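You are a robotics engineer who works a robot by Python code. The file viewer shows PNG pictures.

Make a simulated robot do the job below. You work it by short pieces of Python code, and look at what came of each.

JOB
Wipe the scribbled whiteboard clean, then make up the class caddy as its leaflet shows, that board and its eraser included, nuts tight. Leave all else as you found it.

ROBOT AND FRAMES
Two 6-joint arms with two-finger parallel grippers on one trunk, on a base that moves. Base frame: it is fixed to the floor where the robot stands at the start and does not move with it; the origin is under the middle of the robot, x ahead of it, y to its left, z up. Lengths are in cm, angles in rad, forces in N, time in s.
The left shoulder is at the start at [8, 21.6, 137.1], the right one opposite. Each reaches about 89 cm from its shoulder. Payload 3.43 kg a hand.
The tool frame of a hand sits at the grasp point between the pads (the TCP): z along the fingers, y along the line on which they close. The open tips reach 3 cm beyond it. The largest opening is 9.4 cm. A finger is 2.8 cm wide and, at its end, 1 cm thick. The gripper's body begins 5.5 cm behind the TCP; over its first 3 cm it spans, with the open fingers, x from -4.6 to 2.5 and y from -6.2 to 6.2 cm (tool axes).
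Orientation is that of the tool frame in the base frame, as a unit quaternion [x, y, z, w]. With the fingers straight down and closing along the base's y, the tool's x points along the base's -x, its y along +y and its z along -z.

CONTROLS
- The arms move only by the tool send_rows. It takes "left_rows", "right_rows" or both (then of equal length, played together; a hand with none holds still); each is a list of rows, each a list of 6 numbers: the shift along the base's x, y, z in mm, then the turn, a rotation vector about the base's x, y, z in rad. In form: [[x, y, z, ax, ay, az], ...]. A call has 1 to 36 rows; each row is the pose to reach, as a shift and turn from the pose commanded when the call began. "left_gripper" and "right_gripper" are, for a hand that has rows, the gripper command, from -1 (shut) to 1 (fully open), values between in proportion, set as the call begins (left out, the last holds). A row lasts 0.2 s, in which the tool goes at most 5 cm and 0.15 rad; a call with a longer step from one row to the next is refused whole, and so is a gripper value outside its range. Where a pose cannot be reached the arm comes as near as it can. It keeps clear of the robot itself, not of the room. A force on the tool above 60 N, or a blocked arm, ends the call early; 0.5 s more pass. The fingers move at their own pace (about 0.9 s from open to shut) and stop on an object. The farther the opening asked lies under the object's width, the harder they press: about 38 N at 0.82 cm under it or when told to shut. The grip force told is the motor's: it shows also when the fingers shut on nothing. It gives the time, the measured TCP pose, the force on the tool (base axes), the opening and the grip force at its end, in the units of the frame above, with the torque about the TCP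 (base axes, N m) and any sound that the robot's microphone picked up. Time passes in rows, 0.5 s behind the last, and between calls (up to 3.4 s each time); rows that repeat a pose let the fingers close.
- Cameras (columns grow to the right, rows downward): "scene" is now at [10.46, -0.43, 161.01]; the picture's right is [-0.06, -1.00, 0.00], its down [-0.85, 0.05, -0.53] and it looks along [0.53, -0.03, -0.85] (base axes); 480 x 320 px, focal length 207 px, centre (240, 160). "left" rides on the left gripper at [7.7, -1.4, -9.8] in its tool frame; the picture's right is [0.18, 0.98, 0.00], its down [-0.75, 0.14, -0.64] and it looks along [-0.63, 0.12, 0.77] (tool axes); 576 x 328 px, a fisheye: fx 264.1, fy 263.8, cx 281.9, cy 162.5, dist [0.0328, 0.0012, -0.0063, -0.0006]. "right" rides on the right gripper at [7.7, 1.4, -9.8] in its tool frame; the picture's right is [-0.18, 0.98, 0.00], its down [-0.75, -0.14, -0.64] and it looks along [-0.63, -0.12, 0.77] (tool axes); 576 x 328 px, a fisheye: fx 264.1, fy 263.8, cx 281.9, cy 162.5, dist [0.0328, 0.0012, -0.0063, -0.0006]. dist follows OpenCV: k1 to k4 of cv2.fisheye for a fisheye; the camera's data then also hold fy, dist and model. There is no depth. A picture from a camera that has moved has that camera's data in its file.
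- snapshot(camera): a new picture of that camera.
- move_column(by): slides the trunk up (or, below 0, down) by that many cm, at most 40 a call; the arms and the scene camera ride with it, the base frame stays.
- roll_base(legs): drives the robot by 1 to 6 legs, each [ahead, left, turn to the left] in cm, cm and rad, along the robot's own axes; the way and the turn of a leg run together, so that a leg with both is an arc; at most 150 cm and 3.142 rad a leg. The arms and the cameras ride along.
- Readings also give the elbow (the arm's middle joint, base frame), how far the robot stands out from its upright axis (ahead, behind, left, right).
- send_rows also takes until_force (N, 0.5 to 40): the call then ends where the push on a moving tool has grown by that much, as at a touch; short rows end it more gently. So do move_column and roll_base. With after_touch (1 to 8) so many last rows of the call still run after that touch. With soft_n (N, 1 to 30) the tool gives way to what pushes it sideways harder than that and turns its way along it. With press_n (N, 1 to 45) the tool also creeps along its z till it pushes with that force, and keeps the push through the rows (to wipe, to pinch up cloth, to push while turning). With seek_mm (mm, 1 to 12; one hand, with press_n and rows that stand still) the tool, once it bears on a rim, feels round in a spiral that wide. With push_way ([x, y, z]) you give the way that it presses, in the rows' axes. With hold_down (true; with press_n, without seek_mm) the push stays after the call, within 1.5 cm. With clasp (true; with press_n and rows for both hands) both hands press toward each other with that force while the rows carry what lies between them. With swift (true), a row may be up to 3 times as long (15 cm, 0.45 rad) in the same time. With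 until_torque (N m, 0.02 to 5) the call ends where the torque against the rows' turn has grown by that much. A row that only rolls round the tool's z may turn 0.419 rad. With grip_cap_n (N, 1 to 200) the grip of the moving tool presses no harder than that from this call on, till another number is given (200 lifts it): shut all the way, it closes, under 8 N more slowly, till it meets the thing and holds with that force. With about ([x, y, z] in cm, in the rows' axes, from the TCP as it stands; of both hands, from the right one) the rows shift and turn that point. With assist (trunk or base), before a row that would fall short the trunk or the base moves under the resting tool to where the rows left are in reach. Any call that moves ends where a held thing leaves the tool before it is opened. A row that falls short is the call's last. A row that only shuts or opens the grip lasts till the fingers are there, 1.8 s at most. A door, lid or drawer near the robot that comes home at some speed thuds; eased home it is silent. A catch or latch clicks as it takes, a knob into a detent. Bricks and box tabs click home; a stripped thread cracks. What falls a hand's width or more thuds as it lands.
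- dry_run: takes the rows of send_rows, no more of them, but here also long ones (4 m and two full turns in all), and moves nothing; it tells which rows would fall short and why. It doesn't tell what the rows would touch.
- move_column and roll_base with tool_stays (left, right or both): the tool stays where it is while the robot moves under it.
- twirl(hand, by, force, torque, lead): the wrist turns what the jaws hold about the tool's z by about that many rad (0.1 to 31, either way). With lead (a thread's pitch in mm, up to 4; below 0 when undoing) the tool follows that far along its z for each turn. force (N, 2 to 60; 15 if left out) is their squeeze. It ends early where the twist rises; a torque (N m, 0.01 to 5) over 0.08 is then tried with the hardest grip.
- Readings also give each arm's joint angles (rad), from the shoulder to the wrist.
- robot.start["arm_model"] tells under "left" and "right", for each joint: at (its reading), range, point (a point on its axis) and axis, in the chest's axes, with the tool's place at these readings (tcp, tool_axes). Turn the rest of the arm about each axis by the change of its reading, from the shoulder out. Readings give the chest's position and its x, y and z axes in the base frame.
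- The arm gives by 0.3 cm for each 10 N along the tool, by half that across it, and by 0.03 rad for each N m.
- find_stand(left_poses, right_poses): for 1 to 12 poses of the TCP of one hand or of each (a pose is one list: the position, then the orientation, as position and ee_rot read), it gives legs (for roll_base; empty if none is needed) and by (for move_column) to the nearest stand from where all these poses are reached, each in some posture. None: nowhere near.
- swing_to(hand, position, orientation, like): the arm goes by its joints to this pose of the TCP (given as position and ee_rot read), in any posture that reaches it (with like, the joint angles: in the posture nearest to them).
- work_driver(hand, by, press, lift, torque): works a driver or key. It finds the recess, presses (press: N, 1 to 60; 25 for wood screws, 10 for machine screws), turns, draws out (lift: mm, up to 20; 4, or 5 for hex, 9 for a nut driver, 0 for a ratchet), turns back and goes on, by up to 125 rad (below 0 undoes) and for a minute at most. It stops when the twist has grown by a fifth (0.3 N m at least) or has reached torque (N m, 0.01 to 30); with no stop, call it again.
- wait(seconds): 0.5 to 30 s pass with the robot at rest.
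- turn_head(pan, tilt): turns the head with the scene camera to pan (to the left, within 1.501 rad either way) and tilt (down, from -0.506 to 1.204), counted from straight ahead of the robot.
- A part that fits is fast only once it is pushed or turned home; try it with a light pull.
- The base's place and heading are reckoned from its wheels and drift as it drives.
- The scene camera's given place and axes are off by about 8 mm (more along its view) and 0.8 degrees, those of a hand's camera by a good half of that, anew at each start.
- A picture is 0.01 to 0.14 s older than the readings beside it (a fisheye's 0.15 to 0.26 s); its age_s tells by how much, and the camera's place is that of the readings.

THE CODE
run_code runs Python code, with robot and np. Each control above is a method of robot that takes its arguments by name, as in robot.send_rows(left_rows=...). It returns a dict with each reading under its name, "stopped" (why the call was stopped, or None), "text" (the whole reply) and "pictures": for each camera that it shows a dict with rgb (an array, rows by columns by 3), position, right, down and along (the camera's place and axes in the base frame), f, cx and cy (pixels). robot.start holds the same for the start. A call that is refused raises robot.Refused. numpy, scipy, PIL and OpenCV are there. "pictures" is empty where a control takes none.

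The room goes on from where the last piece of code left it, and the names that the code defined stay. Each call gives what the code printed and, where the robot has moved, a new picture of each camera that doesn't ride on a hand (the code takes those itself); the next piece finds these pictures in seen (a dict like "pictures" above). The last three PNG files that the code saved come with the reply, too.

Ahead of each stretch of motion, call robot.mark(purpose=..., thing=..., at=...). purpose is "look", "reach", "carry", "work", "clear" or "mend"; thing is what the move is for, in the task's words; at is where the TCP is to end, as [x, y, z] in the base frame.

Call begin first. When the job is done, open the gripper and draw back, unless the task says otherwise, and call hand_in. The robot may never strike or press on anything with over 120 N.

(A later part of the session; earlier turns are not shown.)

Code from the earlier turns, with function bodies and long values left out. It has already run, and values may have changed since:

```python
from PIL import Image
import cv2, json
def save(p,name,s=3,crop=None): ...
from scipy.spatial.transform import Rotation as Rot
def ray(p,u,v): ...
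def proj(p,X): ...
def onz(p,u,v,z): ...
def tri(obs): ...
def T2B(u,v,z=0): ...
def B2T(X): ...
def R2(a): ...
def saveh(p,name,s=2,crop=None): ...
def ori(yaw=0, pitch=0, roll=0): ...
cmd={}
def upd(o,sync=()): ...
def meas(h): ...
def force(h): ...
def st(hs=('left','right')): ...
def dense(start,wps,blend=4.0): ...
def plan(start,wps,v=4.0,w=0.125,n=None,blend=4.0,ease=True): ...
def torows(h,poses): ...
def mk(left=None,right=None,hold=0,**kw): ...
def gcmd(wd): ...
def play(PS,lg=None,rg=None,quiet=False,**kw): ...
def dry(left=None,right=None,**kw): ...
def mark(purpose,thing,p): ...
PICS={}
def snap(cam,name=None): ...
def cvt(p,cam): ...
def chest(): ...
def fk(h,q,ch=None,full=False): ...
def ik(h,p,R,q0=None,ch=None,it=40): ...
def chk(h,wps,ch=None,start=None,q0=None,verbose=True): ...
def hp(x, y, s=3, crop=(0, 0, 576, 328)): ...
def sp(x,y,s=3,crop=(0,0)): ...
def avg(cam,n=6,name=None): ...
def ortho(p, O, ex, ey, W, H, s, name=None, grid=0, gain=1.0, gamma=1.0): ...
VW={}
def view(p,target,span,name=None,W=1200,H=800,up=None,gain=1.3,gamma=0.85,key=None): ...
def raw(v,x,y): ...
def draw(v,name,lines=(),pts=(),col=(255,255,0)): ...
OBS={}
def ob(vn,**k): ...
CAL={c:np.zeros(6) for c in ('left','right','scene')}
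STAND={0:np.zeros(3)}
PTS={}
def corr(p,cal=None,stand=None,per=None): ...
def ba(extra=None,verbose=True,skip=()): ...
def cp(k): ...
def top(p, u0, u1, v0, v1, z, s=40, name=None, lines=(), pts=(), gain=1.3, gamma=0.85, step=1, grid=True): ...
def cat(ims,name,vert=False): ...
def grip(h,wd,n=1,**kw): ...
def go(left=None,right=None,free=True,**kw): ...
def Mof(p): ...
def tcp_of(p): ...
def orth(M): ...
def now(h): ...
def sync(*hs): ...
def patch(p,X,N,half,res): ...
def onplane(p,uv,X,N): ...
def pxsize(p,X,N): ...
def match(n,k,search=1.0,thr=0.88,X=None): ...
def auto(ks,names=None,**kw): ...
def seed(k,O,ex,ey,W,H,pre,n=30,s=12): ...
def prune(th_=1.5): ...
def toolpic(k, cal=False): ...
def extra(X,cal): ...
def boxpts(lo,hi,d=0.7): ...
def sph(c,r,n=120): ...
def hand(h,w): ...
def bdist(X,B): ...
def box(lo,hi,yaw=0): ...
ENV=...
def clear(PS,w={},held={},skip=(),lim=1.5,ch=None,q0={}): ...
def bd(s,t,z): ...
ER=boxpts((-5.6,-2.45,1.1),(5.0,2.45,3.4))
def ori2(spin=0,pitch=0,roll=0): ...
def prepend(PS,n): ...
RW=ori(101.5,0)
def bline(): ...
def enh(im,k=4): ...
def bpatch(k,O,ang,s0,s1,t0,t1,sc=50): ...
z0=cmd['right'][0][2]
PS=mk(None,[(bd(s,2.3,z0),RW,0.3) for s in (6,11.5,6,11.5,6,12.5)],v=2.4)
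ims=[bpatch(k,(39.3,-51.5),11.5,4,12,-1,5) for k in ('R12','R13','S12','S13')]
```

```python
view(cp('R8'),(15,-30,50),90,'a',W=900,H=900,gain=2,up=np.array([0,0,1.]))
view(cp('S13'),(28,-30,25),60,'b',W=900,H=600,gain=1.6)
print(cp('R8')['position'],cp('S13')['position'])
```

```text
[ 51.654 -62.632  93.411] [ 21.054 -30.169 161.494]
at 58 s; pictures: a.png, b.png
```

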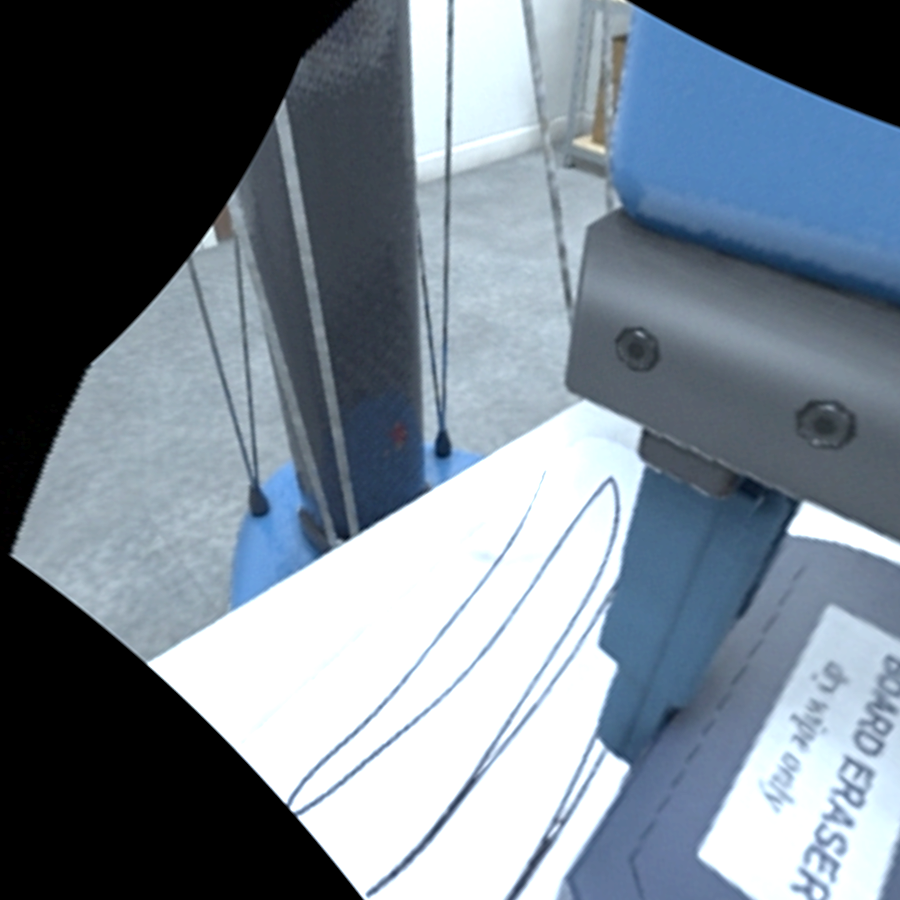

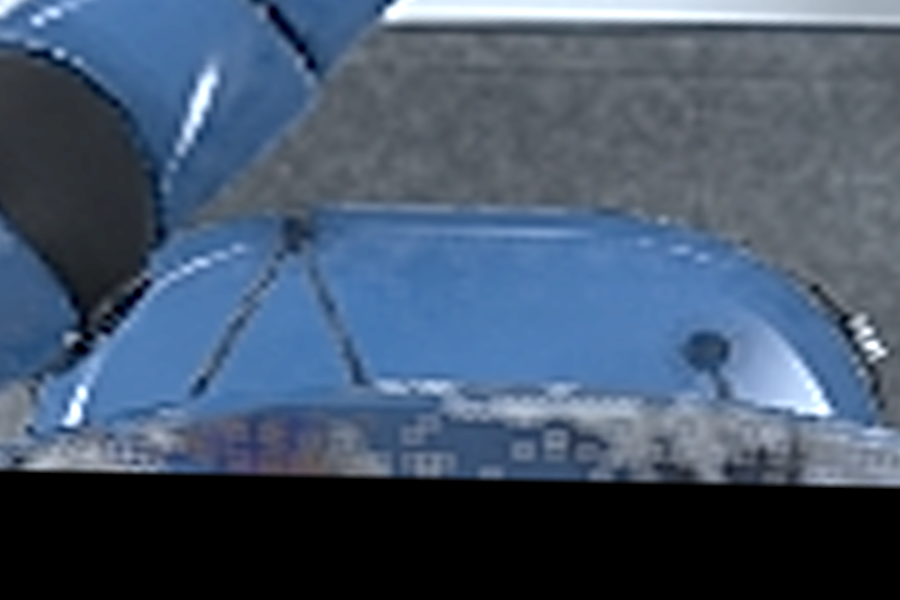

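```python
def planeof(v,a,b):
    o,d1=ray(v,*a);_,d2=ray(v,*b);n=np.cross(d1,d2);return n/np.linalg.norm(n),o
def lineat(p1,p2,z):
    A=np.array([p1[0],p2[0],[0,0,1]]);return np.linalg.solve(A,[p1[0]@p1[1],p2[0]@p2[1],z])
for r8 in (((525,0),(570,310)),((603,0),(612,200))):
    for s in (((300,250),(360,383)),((283,250),(198,393))):
        a=planeof(VW['a'],*r8);b=planeof(VW['b'],*s);print(r8[0],s[1],[lineat(a,b,z).round(1) for z in (20,73,110)])
c,C=chest()
def feas(h,poses,bu,bv,yaw=0):
    Cz=Rot.from_euler('z',yaw,degrees=True).as_matrix()@C;out=[]
    for cz in (118,122,126,130,134,138,142,146,150):
        ok=True
        for p,R in poses:
            q0=np.array([0,.4,0,1.4,0,-1.8,0.]);q0[6]=np.arctan2(-R.as_matrix()[1,0],-R.as_matrix()[0,0])*(1 if h=='left' else -1)
            q,e,m,j=ik(h,p,R,q0,(np.array([bu,bv,cz]),Cz))
            if e>0.1 or m<0.03 or q[3]<0.35: ok=False;break
        if ok: out.append(cz)
    return (out[0],out[-1]) if out else None
tests={'strip mid':[((88.9,-12,83.5),ori(90)),((88.9,-12,91),ori(90))],'strip lean':[((88.9,-19,82),ori2(90,0,30)),((88.9,-19,90),ori2(90,0,30))],
'strip put':[((70,-67,89),ori2(90,0,30)),((70,-67,82),ori2(90,0,30))],'pinkboard':[((85,3,90),ori(90)),((85,3,95),ori(90))],'board put':[((79.5,-58,98),ori(90)),((79.5,-58,90),ori(90))],
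'marker':[((84.6,-12,88),ori(0)),((84.6,-12,95),ori(0))],'marker put':[((64,-66,97),ori(0)),((64,-49,97),ori(0)),((64,-49,89),ori(0))],'handle':[((65.3,-5.5,93),ori(90)),((65.3,-5.5,104),ori(90))],'handle put':[((70,-57.5,104),ori(90)),((70,-57.5,98),ori(90))]}
for bu,bv in ((20,-30),(20,-18),(20,-8)):
    print(bu,bv,{k:feas('right',v,bu,bv) for k,v in tests.items()})
```

```text
(525, 0) (360, 383) [array([ 34. , -18.6,  20. ]), array([ 22.6, -25.9,  73. ]), array([ 14.6, -31. , 110. ])]
(525, 0) (198, 393) [array([ 36.7, -21.4,  20. ]), array([  8.1, -11.3,  73. ]), array([-11.8,  -4.3, 110. ])]
(603, 0) (360, 383) [array([ 35.2, -18. ,  20. ]), array([ 26.2, -24.2,  73. ]), array([ 19.9, -28.6, 110. ])]
(603, 0) (198, 393) [array([ 39. , -22.7,  20. ]), array([ 22.7, -19.9,  73. ]), array([ 11.3, -17.9, 110. ])]
20 -30 {'strip mid': None, 'strip lean': (118, 118), 'strip put': (138, 146), 'pinkboard': None, 'board put': (142, 150), 'marker': None, 'marker put': (146, 150), 'handle': (138, 146), 'handle put': (150, 150)}
20 -18 {'strip mid': None, 'strip lean': (118, 126), 'strip put': None, 'pinkboard': None, 'board put': (138, 150), 'marker': (126, 130), 'marker put': (146, 150), 'handle': (146, 150), 'handle put': (150, 150)}
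20 -8 {'strip mid': (118, 126), 'strip lean': (118, 126), 'strip put': None, 'pinkboard': (118, 126), 'board put': (134, 142), 'marker': (130, 138), 'marker put': (146, 150), 'handle': (150, 150), 'handle put': (146, 150)}
at 58 s; pictures: none, as the robot has not moved
```

```python
sync();p0,R0_=cmd['left'];cpt=p0+R0_.apply([0,0.85,2.95]);print(cpt)
R1_=Rot.from_euler('z',-12.3,degrees=True)*R0_;c1=np.array([46.2,-50.6,cpt[2]])
PS=mk([(c1-R1_.apply([0,0.85,2.95]),R1_)],v=1.2);clear(PS,held={'right':ER},lim=0.6,skip=('table',))
mark('work','slide the clean whiteboard to the table edge',PS['left'][-1][0])
play(PS,press_n=7,push_way=[0,0,-1])
ps=avg('scene',3,'S14');pr=avg('right',2,'R14');pl=avg('left',2,'L14')
cat([top(cp(k),30,56,-74,-45,75.35,22,gain=1.3) for k in ('R14','L14','S14')],'a')
```

```text
[ 52.23  -50.136  75.232]
7 rows; near: {} | IK trouble: [] | q end {'left': [-0.78, 0.15, 0.0, 1.31, 0.49, -1.06, 0.62]}
left p [ 46.1  -49.52  78.19] z [-0.001 -0.571 -0.821] y [ 0.01   0.821 -0.571] F [ 2.2 -0.   7.7] Tq [-0.07 -0.06  0.07] w 0.0 gf 26.3 q [-0.78  0.15  0.    1.32  0.48 -1.06  0.64]
t 59.6 stopped None chest [  9.7 -30.3 137.1] ["left joints allow a turn about the tool's z of: [3.491, -2.269]"]
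at 60 s; pictures: scene, a.png
```

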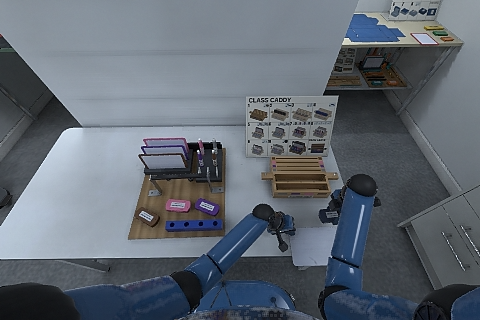

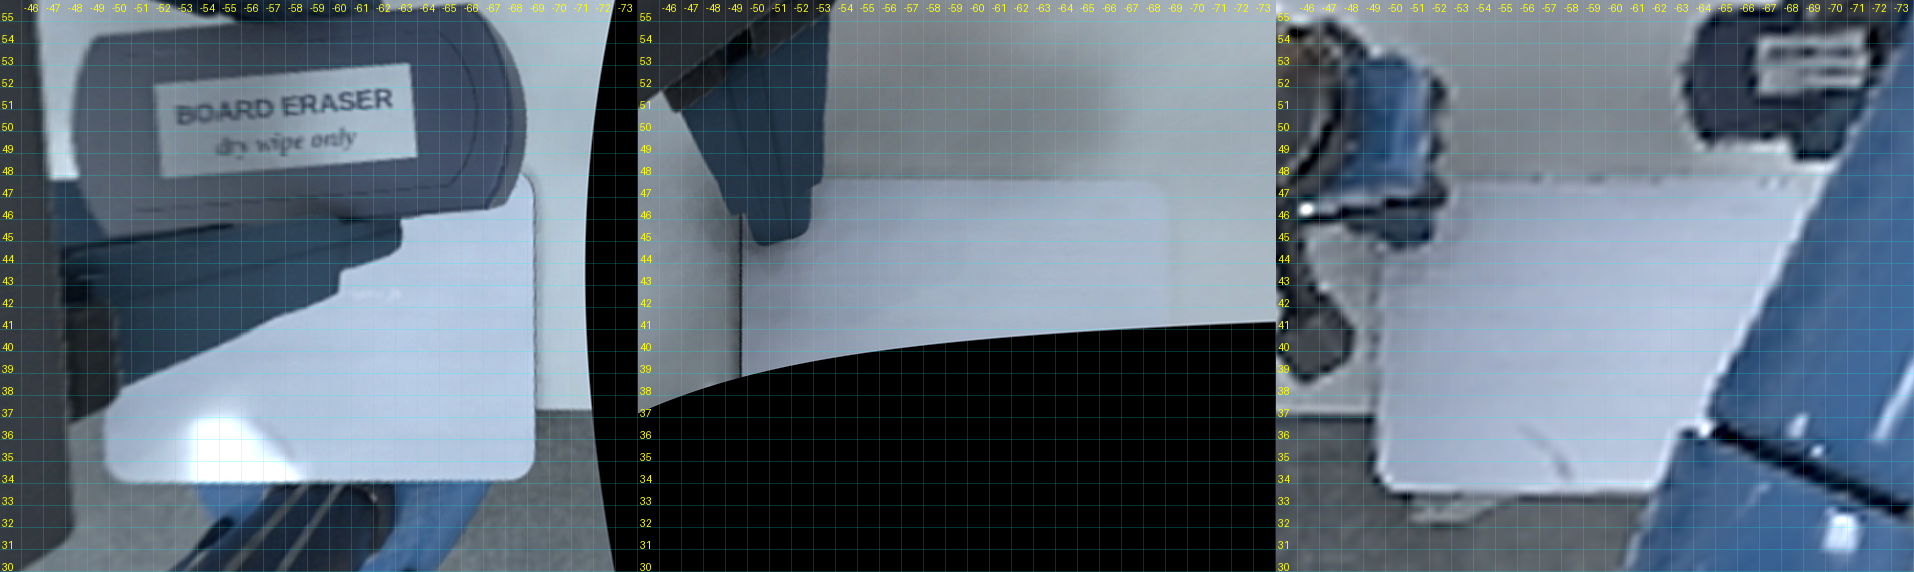

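```python
sync();p0,R0_=cmd['left']
Lw=[(p0+[0,1.5,6],R0_,3),((50,-28,93),ori2(0,10,-22),6),((58,-12,101),ori2(20,24,0))]
Rw=[((50,-63,87.3),ori(93,0)),((52,-35,85),ori(90,0),5),((52,-33.5,78.6),ori(90,0))]
PS=mk(Lw,Rw,v=3.8);clear(PS,held={'right':ER},lim=1.0)
for a,b in list(zip(PS['left'],PS['right']))[::2]: print(a[0].round(0),b[0].round(0))
```

```text
15 rows; near: {'hands': (5.63, 2), ('right', 'held', 'table'): (0.05, 14), ('right', 'fing', 'table'): (0.45, 14)} | IK trouble: [] | q end {'left': [-0.08, 0.06, 0.0, 2.25, -0.04, -1.89, 0.42], 'right': [-0.51, 0.11, 0.0, 1.5, 0.0, -1.61, -1.08]}
[ 46. -49.  79.] [ 50. -65.  87.]
[ 46. -46.  85.] [ 50. -60.  87.]
[ 48. -40.  88.] [ 51. -55.  87.]
[ 49. -33.  91.] [ 51. -49.  86.]
[ 51. -27.  94.] [ 51. -44.  86.]
[ 53. -21.  96.] [ 52. -38.  85.]
[ 56. -15.  99.] [ 52. -34.  82.]
[ 58. -12. 101.] [ 52. -34.  79.]
at 60 s; pictures: none, as the robot has not moved
```

```python
mark('carry','eraser, set down until step 7',(52,-33.5,78.5))
play(PS,lg=3.0)
print(now('right')[0])
go(right=[((52,-33.5,78.3),ori(90,0))],until_force=2.5,v=0.3)
print(now('right')[0])
pl=avg('left',3,'L15');pr=avg('right',2,'R15')
saveh(pl,'l.png',2)
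```

```text
left p [ 57.88 -11.76 100.49] z [ 0.402  0.007 -0.916] y [-0.317  0.939 -0.132] F [ 0.1  0.4 -0.1] Tq [-0.03  0.02  0.  ] w 3.0 gf 0.0 q [-0.07  0.04  0.    2.25 -0.04 -1.88  0.42]
right p [ 51.79 -33.49  78.67] z [ 0.006  0.    -1.   ] y [-1.    -0.001 -0.006] F [ 0.   0.6 -0.2] Tq [0.   0.01 0.01] w 4.86 gf 37.5 q [-0.52  0.1   0.    1.52 -0.   -1.61 -1.08]
t 63.7 stopped None chest [  9.7 -30.4 137.1] ["left joints allow a turn about the tool's z of: [3.316, -2.443]", "right joints allow a turn about the tool's z of: [4.014, -1.92]"]
[ 51.836 -33.372  78.582]
right p [ 52.01 -33.69  78.43] z [-0.004  0.    -1.   ] y [-1.     0.008  0.004] F [ 0.4 -0.   1.8] Tq [-0.03  0.   -0.01] w 4.86 gf 38.2 q [-0.51  0.1   0.    1.5   0.   -1.61 -1.07]
t 65.1 stopped stopped in row 3 (right hand): the force on the tool changed by as much as was asked; the commanded pose now lies on the row's line, as far along as the tool got chest [  9.7 -30.4 137.1] ["right joints allow a turn about the tool's z of: [4.014, -1.92]", "stopped in row 3 (right hand): the force on the tool changed by as much as was asked; the commanded pose now lies on the row's line, as far along as the tool got"]
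[ 51.988 -33.67   78.37 ]
at 65 s; pictures: scene, l.png
```

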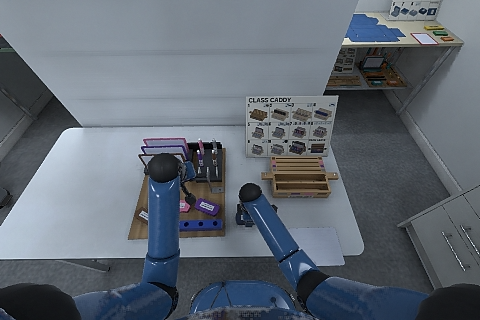

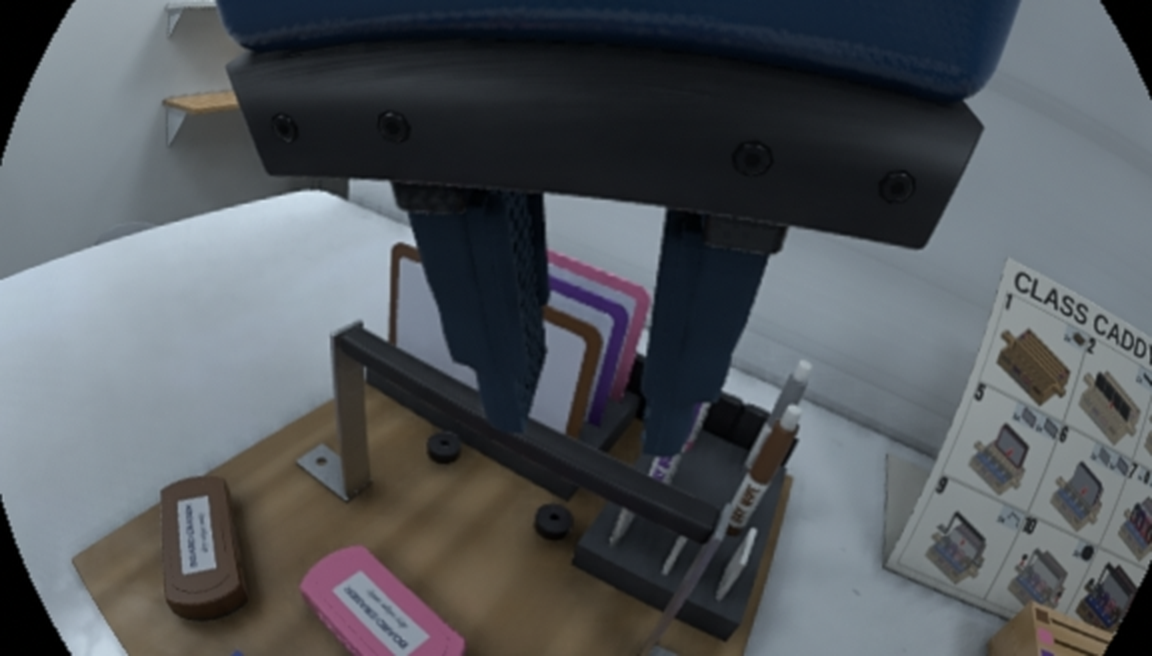

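```python
sync();p0,R0_=cmd['right']
Rw=[(p0+[0,0,6],R0_,3),((46,-54,97),ori2(0,32,0))]
PS=mk(None,Rw);clear(PS,w={'right':7},lim=1.0)
mark('clear','eraser',(46,-54,97))
play(prepend(PS,3),rg=7.2)
pr=avg('right',3,'R16');ps=avg('scene',3,'S16')
print(chest())
mark('reach','black strip at the back of the tray',(69,-16,100.5))
o=robot.roll_base(legs=[[11.0,-3.6,0.0]]);upd(o);st()
print(o['text'][-420:])
CUR=2
_snap=snap
def snap(cam,name=None):
    p=_snap(cam,name);p['stand']=CUR;return p
pl=avg('left',3,'L17');pr=avg('right',3,'R17');ps=avg('scene',3,'S17')
saveh(pl,'l.png',2);saveh(pr,'r.png',2)
```

```text
17 rows; near: {} | IK trouble: [] | q end {'right': [0.09, -0.43, 0.0, 2.49, 0.06, -1.51, -0.09]}
right p [ 45.89 -54.02  97.01] z [ 0.534 -0.    -0.846] y [-0.004  1.    -0.003] F [ 0.5  0.6 -0.1] Tq [ 0.    0.   -0.03] w 7.15 gf 0.1 q [ 0.09 -0.44  0.    2.5   0.06 -1.5  -0.1 ]
t 70.1 stopped None chest [  9.8 -30.3 137.1] ["right joints allow a turn about the tool's z of: [2.967, -2.793]"]
(array([  9.802, -30.307, 137.06 ]), array([[ 1.  ,  0.02,  0.  ],
       [-0.02,  1.  , -0.  ],
       [-0.  ,  0.  ,  1.  ]]))
left p [ 68.97 -15.74 100.44] z [ 0.398  0.005 -0.917] y [-0.316  0.94  -0.132] F [0.  0.1 0.5] Tq [ 0.01 -0.02 -0.03] w 3.0 gf 0.0 q [-0.07  0.04  0.    2.25 -0.04 -1.88  0.42]
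right p [ 57.07 -58.    97.  ] z [ 0.533 -0.002 -0.846] y [-0.003  1.    -0.005] F [ 0.6 -0.4 -0.7] Tq [ 0.01 -0.01 -0.02] w 7.15 gf 0.1 q [ 0.09 -0.44  0.    2.5   0.06 -1.5  -0.1 ]
t 72.2 stopped None chest [ 20.8 -34.4 137.2] []
idth: 7.15
right_grip_force: 0.1
right_joint angles: [0.086, -0.438, 0.0, 2.499, 0.056, -1.501, -0.099]
right_elbow: [51.4, -25.26, 102.59]
trunk travel left (down, up): [-70.3, 13.7]
robot x, y, heading: [39.6, -8.11, 0.799]
stands out: [51.0, 41.1, 31.7, 35.3]
chest position: [39.34, -8.18, 137.15]
chest axes: [[0.6972, 0.7169, -0.0014], [-0.7169, 0.6972, 0.0004], [0.0012, 0.0007, 1.0]]
head pan, tilt: [0.0, 0.948]
at 72 s; pictures: scene, l.png, r.png
```

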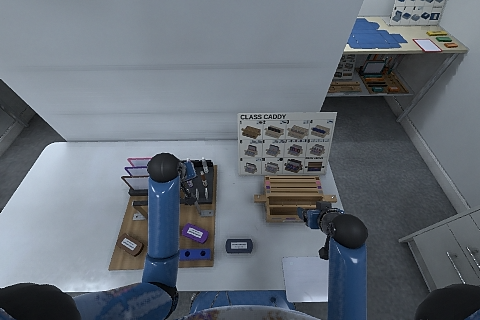

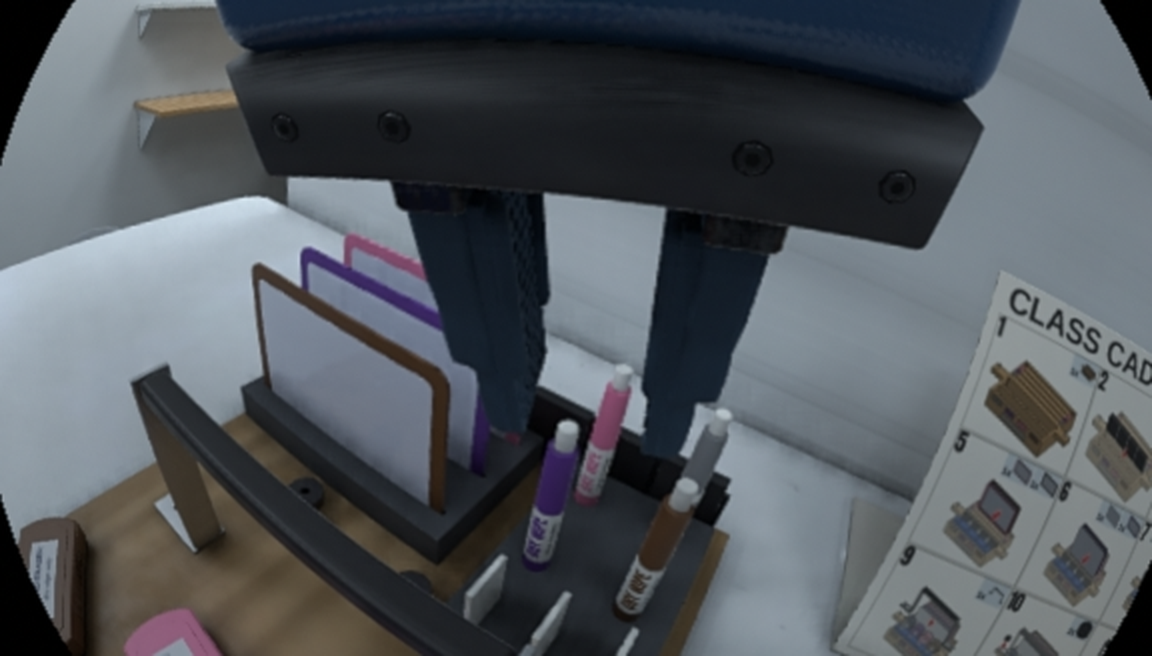

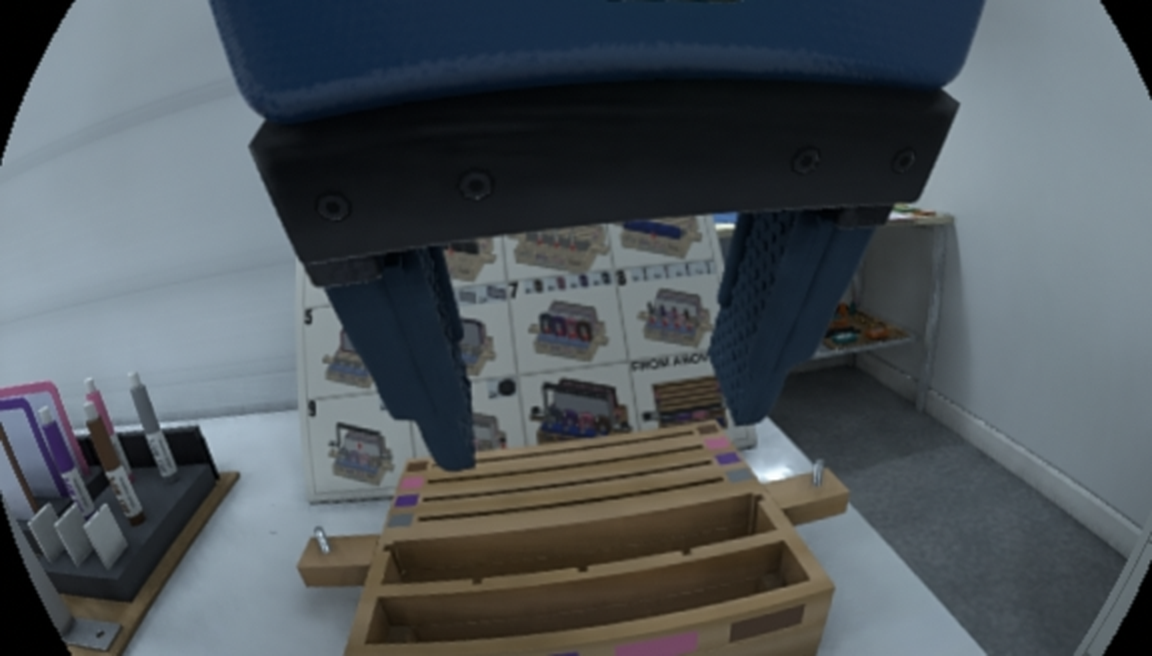

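```python
STAND[1]=np.zeros(3)
auto(['R8','L8','L11','L15','R16','S16','L17','R17','S17'],search=1.3)
ba(extra,verbose=False);prune();ba(extra,verbose=False);print(CAL,STAND)
view(cp('L17'),(80,-8,83),34,'a',W=1400,H=1000,gain=1.8,up=np.array([0,0,1.]))
view(cp('R17'),(80,-14,83),28,'b',W=1200,H=1000,gain=1.8)
view(cp('L15'),(72,-6,84),44,'c',W=1400,H=1000,gain=1.8,up=np.array([0,0,1.]))
```

```text
R8 23; L8 8; L11 8; L15 47; R16 51; S16 75; L17 26; R17 57; S17 69; 
drop fpFL R2; drop fpBL R16; drop fpBR R16; drop g1 L8; drop g1 R16; drop g1 S16; drop lx2 L8; drop LA33 R17; drop LB13 L11; drop Ttf_p TR3; Traceback (most recent call last):
  File "code48", line 4, in <module>
    ba(extra,verbose=False);prune();ba(extra,verbose=False);print(CAL,STAND)
                                    ~~^^^^^^^^^^^^^^^^^^^^^
  File "code16", line 35, in ba
    s=least_squares(f,x0,loss='soft_l1',f_scale=2.0,x_scale='jac',max_nfev=30);x=s.x
  File "code16", line 33, in f
    if extra: r.append(np.array(extra(dict(zip(names,X)),cal),float))
                                ~~~~~^^^^^^^^^^^^^^^^^^^^^^^^
  File "code28", line 8, in extra
    r+=list((X[n+'_p']-X[n+'_m']*[1,-1,1])/0.02)
             ~^^^^^^^^
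KeyError: 'Ttf_p'
at 72 s; pictures: none, as the robot has not moved
```

```python
ob('b',Ttf_p=(471,722))
def prune(th_=1.5):
    c=[]
    for n in OBS:
        if n in PTS and len(OBS[n])>=2 and n[0]!='T':
            for k in list(OBS[n]):
                if np.linalg.norm(proj(cp(k),PTS[n])[0]-OBS[n][k])>th_: del OBS[n][k];c.append(n+':'+k)
    print('dropped',c)
OBS['Ttf_p']['TR3']=tuple(proj(cp('TR3'),PTS['Ttf_p'])[0]+[0.05,0.8])
for k in list(OBS['Ttf_p']):
    if k not in ('TL4','TR3'): del OBS['Ttf_p'][k]
print(OBS['Ttf_p'])
import time;t0=time.time()
ba(extra,verbose=False);print(CAL,STAND,time.time()-t0)
view(cp('L17'),(80,-8,83),34,'a',W=1400,H=1000,gain=1.8,up=np.array([0,0,1.]))
view(cp('R17'),(80,-14,83),28,'b',W=1200,H=1000,gain=1.8)
view(cp('L15'),(72,-6,84),44,'c',W=1400,H=1000,gain=1.8,up=np.array([0,0,1.]))
```

```text
Traceback (most recent call last):
  File "code49", line 2, in <module>
    ob('b',Ttf_p=(471,722))
    ~~^^^^^^^^^^^^^^^^^^^^^
  File "code13", line 6, in ob
    p,a,b=raw(v,x,y);pn=[q for q in PICS if PICS[q] is p][0]
                        ~~~~~~~~~~~~~~~~~~~~~~~~~~~~~~~~~^^^
IndexError: list index out of range
at 72 s; pictures: none, as the robot has not moved
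```

```python
def ob(vn,**k):
    v=VW[vn]
    for n,(x,y) in k.items():
        p,a,b=raw(v,x,y);pn=[q for q in PICS if PICS[q]['rgb'] is p['rgb'] and q[0]!='T'][0]
        OBS.setdefault(n,{})[pn]=(a,b)
def prune(th_=1.5):
    c=[]
    for n in OBS:
        if n in PTS and len(OBS[n])>=2 and n[0]!='T':
            for k in list(OBS[n]):
                if np.linalg.norm(proj(cp(k),PTS[n])[0]-OBS[n][k])>th_: del OBS[n][k];c.append(n+':'+k)
    print('dropped',c)
OBS['Ttf_p']['TR3']=tuple(proj(cp('TR3'),PTS['Ttf_p'])[0]+[0.05,0.8])
import time;t0=time.time()
ba(extra,verbose=False);print(CAL,STAND,time.time()-t0)
view(cp('L17'),(80,-8,83),34,'a',W=1400,H=1000,gain=1.8,up=np.array([0,0,1.]))
view(cp('R17'),(80,-14,83),28,'b',W=1200,H=1000,gain=1.8)
view(cp('L15'),(72,-6,84),44,'c',W=1400,H=1000,gain=1.8,up=np.array([0,0,1.]))
```

```text
{'left': array([ 0.206, -0.085,  0.218,  0.004, -0.008,  0.001]), 'right': array([ 0.351,  0.035, -0.281, -0.002,  0.005, -0.011]), 'scene': array([-0.446, -0.467,  0.466, -0.004, -0.006,  0.005])} {0: array([ 0.202, -1.52 , -0.015]), 1: array([ 0.173, -0.119, -0.001])} 34.952394247055054
at 72 s; pictures: a.png, b.png, c.png
```

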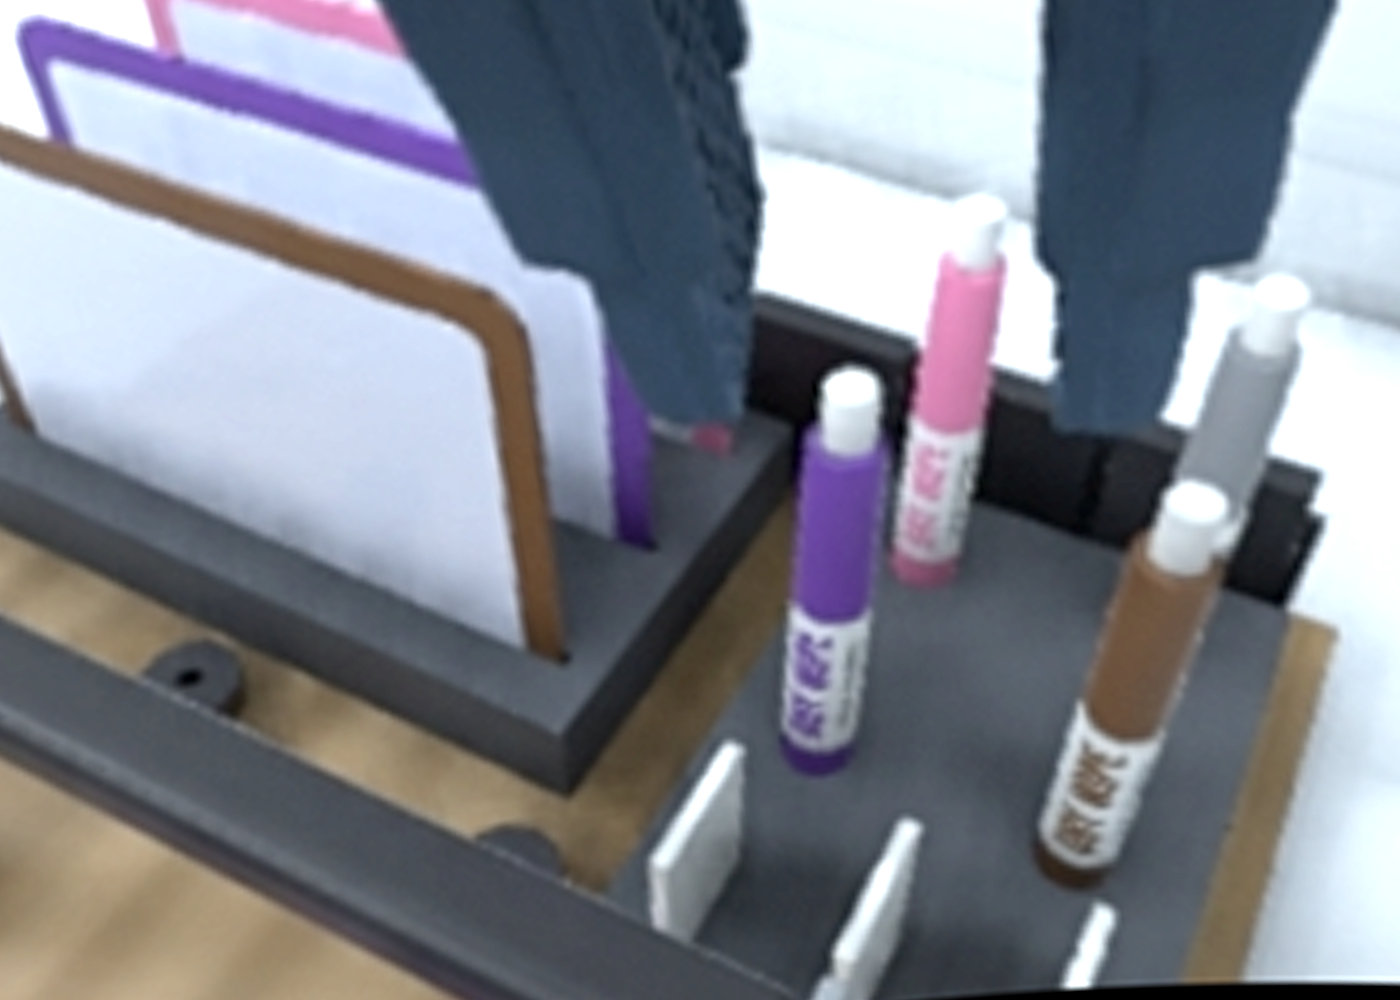

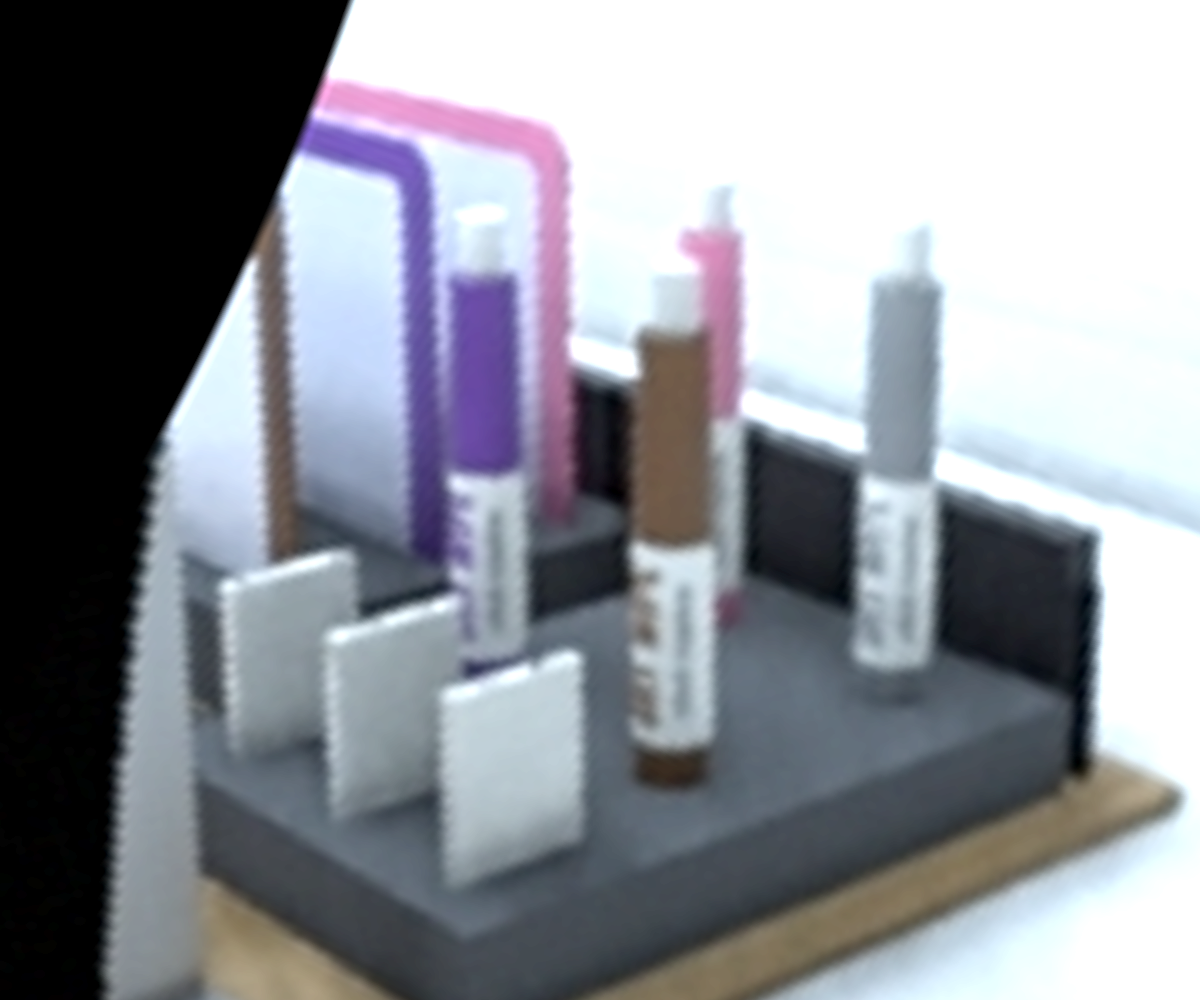

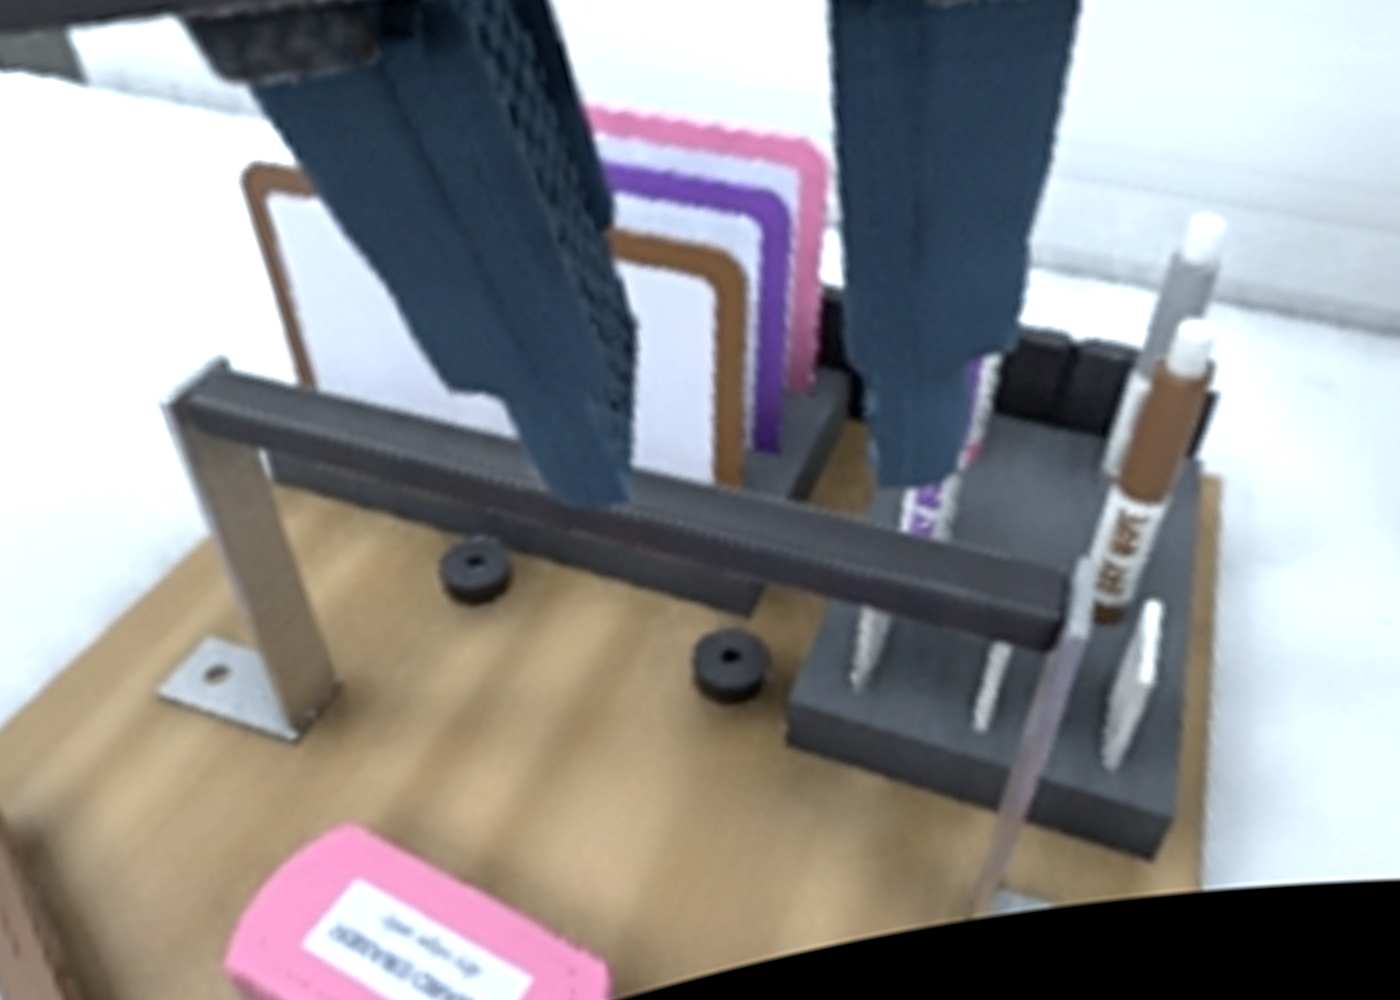

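```python
ob('a',mgray=(1281,293),mpink=(979,211),mpurp=(851,387),mbrown=(1196,502),d1b=(733,745),d1f=(659,860),d2b=(910,822),d2f=(843,950),d3b=(1104,907),nut1=(190,677),bBr=(484,335),bBrs=(566,658),bPus=(654,548),bPis=(730,452),bPuL=(50,63),stTR=(1322,472),stTF=(1312,495),trBR=(1338,630),brFR=(565,735))
ob('b',mgray=(912,230),mpink=(712,190),mpurp=(480,212),mbrown=(676,272),d1b=(349,551),d1f=(226,584),d2f=(331,637),d3b=(575,655),d3f=(446,697),bPu=(400,178),bPi=(535,158),stTR=(1098,530),stTF=(1074,541),trBR=(1181,792),bPis=(572,520),rackFR=(462,938))
ob('c',mgray=(1207,225),mbrown=(1196,332),d3b=(1154,604),d3f=(1146,678),nut1=(475,563),nut2=(730,655),bBr=(715,280),bPu=(760,216),bPi=(800,172),bBrL=(266,194),bPus=(779,451),bPis=(812,390),hL=(217,673),hTLf=(167,402),hTLb=(222,360),hTRf=(1077,630),hTRb=(1087,560),rackFL=(788,706),rackFR=(1171,818),trBR=(1222,480))
view(cp('L4'),(80,0,85),36,'a',W=1200,H=900,gain=1.5,up=np.array([0,0,1.]))
view(cp('L17'),(68,0,85),36,'b',W=1200,H=900,gain=1.8,up=np.array([0,0,1.]))
```

```text
at 72 s; pictures: a.png, b.png
```

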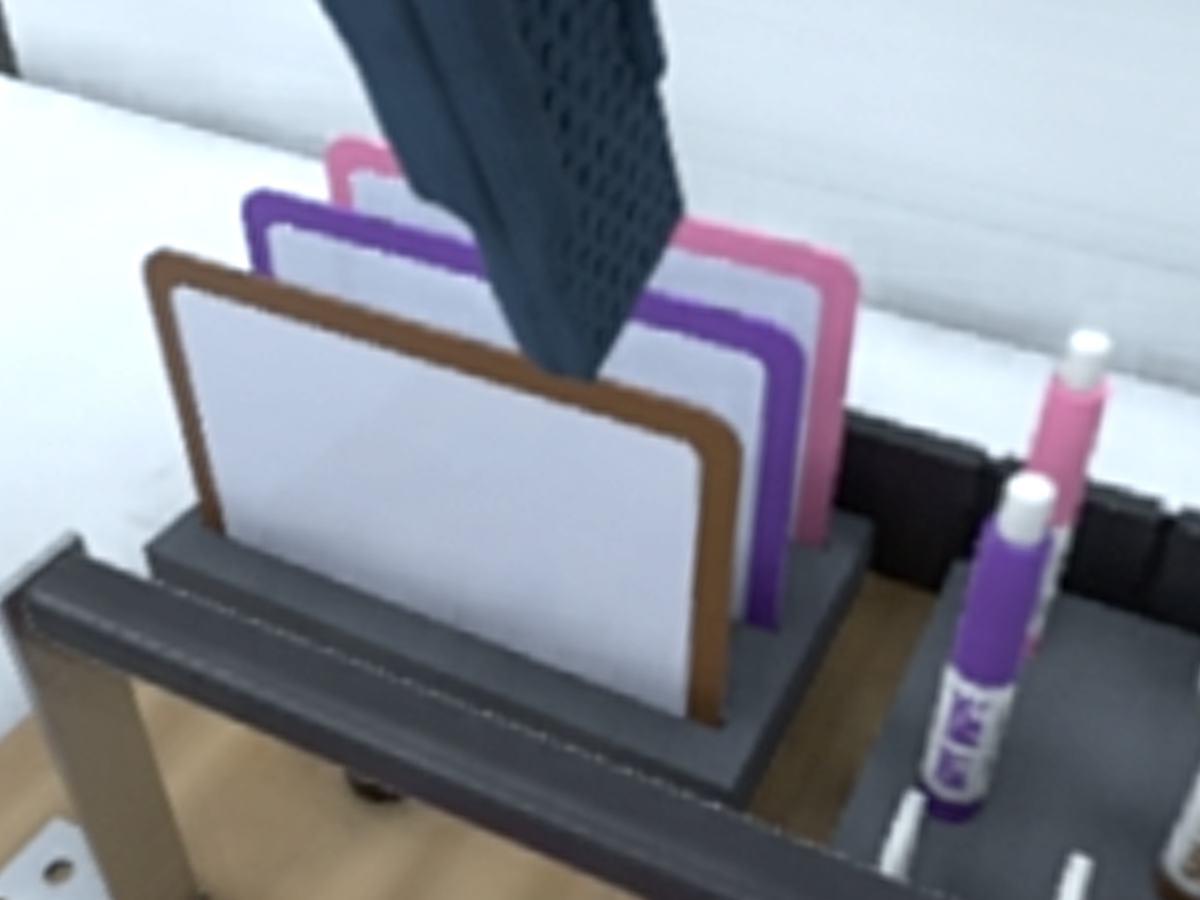

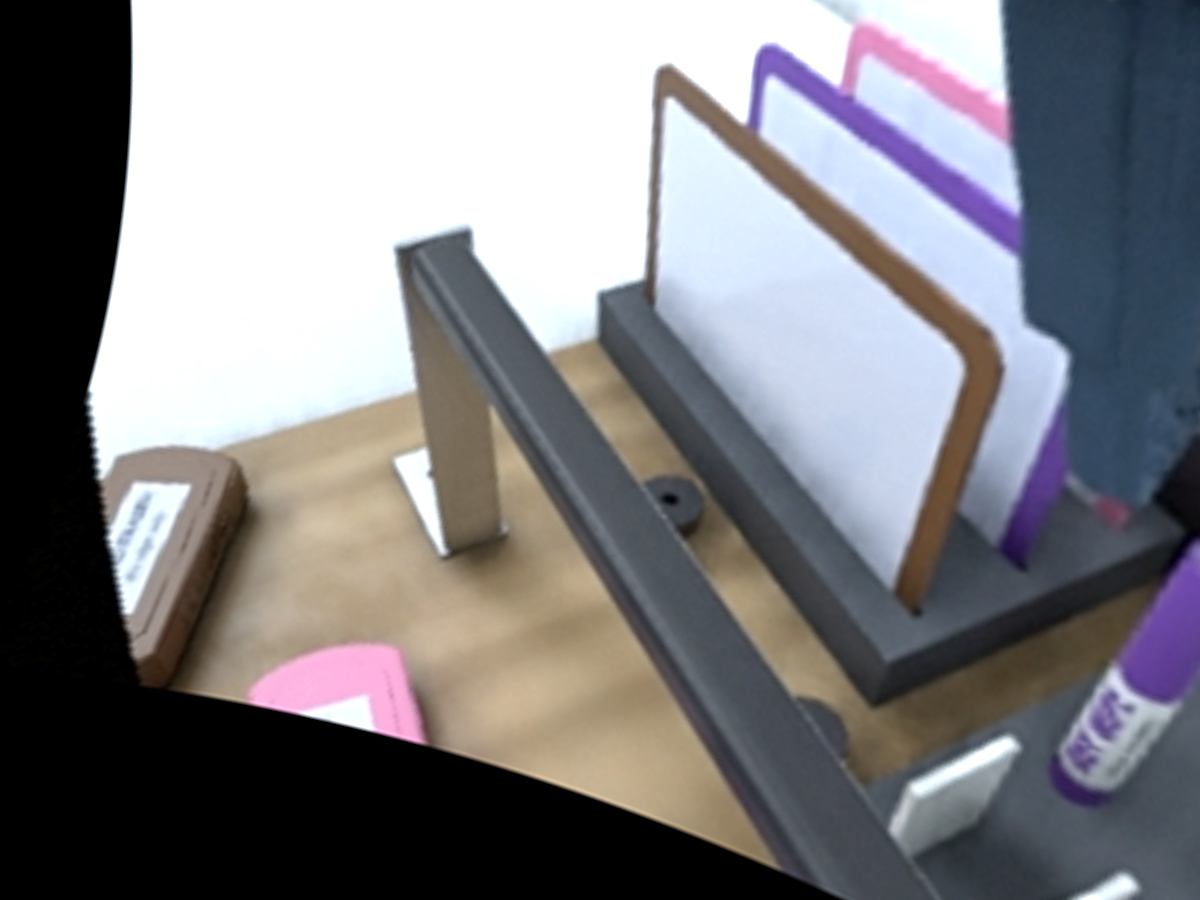

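```python
ob('a',bBr=(700,446),bPu=(765,362),bPi=(821,287),bBrL=(173,288),bPuL=(268,224),bPiL=(350,173),bBrs=(720,725),bPus=(777,630),bPis=(826,547),hTLf=(3,603),hTLb=(78,535),brFR=(733,790))
ob('b',bBrL=(667,97),bPiL=(863,53),hTLf=(396,247),hTLb=(470,228))
def T3(n):
    X,e=tri([(cp(k),*uv) for k,uv in OBS[n].items()]);PTS[n]=X;return X.round(2),e
for n in 'mgray mpink mpurp mbrown d1f d1b d2f d2b d3f d3b nut1 nut2 bBr bBrL bPu bPuL bPi bPiL bBrs bPus bPis stR stTR stTF trBR brFR hTLf hTLb hL hR rackFL rackFR'.split(): print(n,*T3(n))
```

```text
mgray [ 84.97 -18.78  89.65] [0.2, 0.3, 0.1, 0.15, 0.08]
mpink [ 85.15 -12.21  89.55] [0.17, 0.04, 0.04, 0.2]
mpurp [ 77.99 -12.33  89.86] [0.06, 0.09, 0.09, 0.09]
mbrown [ 78.16 -18.83  89.68] [0.12, 0.03, 0.04, 0.12, 0.04]
d1f [ 71.15 -12.09  82.74] [0.29, 0.08, 0.27]
d1b [ 74.41 -11.86  82.42] [0.04, 0.04, 0.01]
d2f [ 71.31 -15.89  82.59] [0.3, 0.08, 0.23]
d2b [ 74.36 -15.85  82.51] [0.04, 0.09, 0.08]
d3f [ 71.22 -19.94  82.36] [0.06, 0.06, 0.02, 0.12]
d3b [ 74.48 -19.84  82.41] [0.04, 0.12, 0.07, 0.06, 0.05, 0.05]
nut1 [72.55  3.53 77.32] [0.12, 0.09, 0.06]
nut2 [71.76 -7.2  77.41] [0.02, 0.04, 0.01, 0.03]
bBr [77.   -4.49 88.8 ] [0.06, 0.03, 0.04]
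bBrL [76.76 12.99 88.7 ] [0.1, 0.07, 0.03]
bPu [81.17 -4.51 89.03] [0.02, 0.11, 0.09]
bPuL [81.35 13.07 88.61] [0.04, 0.04]
bPi [85.57 -4.51 88.97] [0.03, 0.06, 0.03]
bPiL [85.79 13.07 88.64] [0.06, 0.06]
bBrs [77.22 -5.57 78.49] [0.0, 0.0]
bPus [81.49 -5.66 78.79] [0.06, 0.09, 0.05]
bPis [85.8  -5.72 79.  ] [0.08, 0.05, 0.12, 0.09]
stR [ 89.43 -21.09  82.07] [0.04, 0.04]
stTR [ 89.48 -21.06  82.07] [0.02, 0.02]
stTF [ 88.65 -21.02  81.95] [0.0, 0.0]
trBR [ 90.68 -23.17  75.71] [0.02, 0.05, 0.03, 0.07, 0.07, 0.04]
brFR [75.14 -6.89 78.58] [0.03, 0.03]
hTLf [64.04  5.48 89.97] [0.08, 0.09, 0.02]
hTLb [66.44  5.9  89.72] [0.05, 0.08, 0.03]
hL [64.9   9.61 76.44] [0.09, 0.07, 0.04, 0.08, 0.02, 0.11]
hR [ 65.98 -21.22  76.23] [0.15, 0.05, 0.05, 0.04, 0.07, 0.05, 0.01]
rackFL [ 69.49 -10.12  78.72] [0.04, 0.08, 0.06, 0.08]
rackFR [ 70.15 -21.85  78.25] [0.04, 0.06, 0.05, 0.03, 0.05, 0.06]
at 72 s; pictures: none, as the robot has not moved
```

```python
for n in ('mgray','mpink','mpurp','mbrown'):
    X=PTS[n];ENV[n]=box((X[0]-.8,X[1]-.8,76),(X[0]+.8,X[1]+.8,X[2]+.1))
del ENV['boards']
for n,u in (('bBr',76.9),('bPu',81.3),('bPi',85.7)): ENV[n]=box((u-.2,-5.6,76),(u+.2,14.1,89.9))
ENV['hbar']=box((64.1,-17.6,88.3),(67.1,6,90.1));ENV['hupR']=box((64.6,-17.7,75),(67.3,-17.1,90.1));ENV['hupL']=box((63.9,5.4,75),(66.5,6.1,90.1))
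ENV['mrack']=box((69.8,-21.9,75),(88.2,-9.9,78.5));ENV['brack']=box((75,-7,75),(88,15.5,78.7));ENV['strip']=box((88.65,-21.4,75),(89.5,1.7,82.05))
ENV['geraser']=box((49.5,-38.7,75),(54.5,-28,77.4));ENV['wb']=box((33.9,-69.4,75),(48,-49.7,75.4))
sync()
Lw=[((80,-12,101),ori2(55,14,0),6),((89.0,-8.6,100),ori(90))]
PS=mk(Lw);clear(PS)
c,C=chest();ch2=(c-[0,0,9],C)
cm=dict(cmd);cmd['left']=(np.array([89.0,-8.6,91]),ori(90));cmd['right']=(cmd['right'][0]-[0,0,9],cmd['right'][1])
clear(mk([((89.05,-8.55,83.4),ori(90))]),ch=ch2)
STRIP=boxpts((-10.4,-.43,1.4),(13,.43,7.7))
cmd['left']=(np.array([89.05,-8.55,83.4]),ori(90))
clear(mk([((89.05,-8.55,91),ori(90),2),((88,-20,99),ori2(90,8,0)),((79,-40,97),ori2(90,8,0)),((70,-56,90),ori(89))]),ch=ch2,held={'left':STRIP},skip=('strip','tray'))
cmd.update(cm)
```

```text
13 rows; near: {} | IK trouble: [] | q end {'left': [0.09, 0.8, 0.0, 1.08, 0.0, -1.88, 1.5]}
4 rows; near: {('left', 'fing', 'mpink'): (1.41, 0), ('left', 'fing', 'strip'): (1.04, 2), ('left', 'body', 'mpink'): (0.36, 3), ('left', 'body', 'bPi'): (0.45, 3), ('left', 'hump', 'bPi'): (0.94, 2)} | IK trouble: [] | q end {'left': [0.09, 0.78, 0.0, 0.88, 0.0, -1.66, 1.5]}
18 rows; near: {('left', 'fing', 'mpink'): (0.92, 2), ('left', 'body', 'mpink'): (0.7, 0), ('left', 'body', 'bPi'): (0.57, 0), ('left', 'hump', 'bPi'): (1.01, 0), ('left', 'held', 'mrack'): (0.42, 0), ('left', 'held', 'brack'): (0.62, 0), ('left', 'held', 'mgray'): (0.62, 8), ('left', 'held', 'earL'): (-0.22, 16), ('left', 'held', 'caddy'): (1.05, 17), ('left', 'held', 'earR'): (0.99, 17)} | IK trouble: [('left', 5, 0.0, -0.0, 5), ('left', 6, 0.0, -0.03, 5), ('left', 7, 0.0, -0.04, 5), ('left', 8, 0.0, -0.05, 5)] | q end {'left': [-0.79, 0.77, 0.0, 1.1, -0.0, -1.87, 2.37]}
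at 72 s; pictures: none, as the robot has not moved
```

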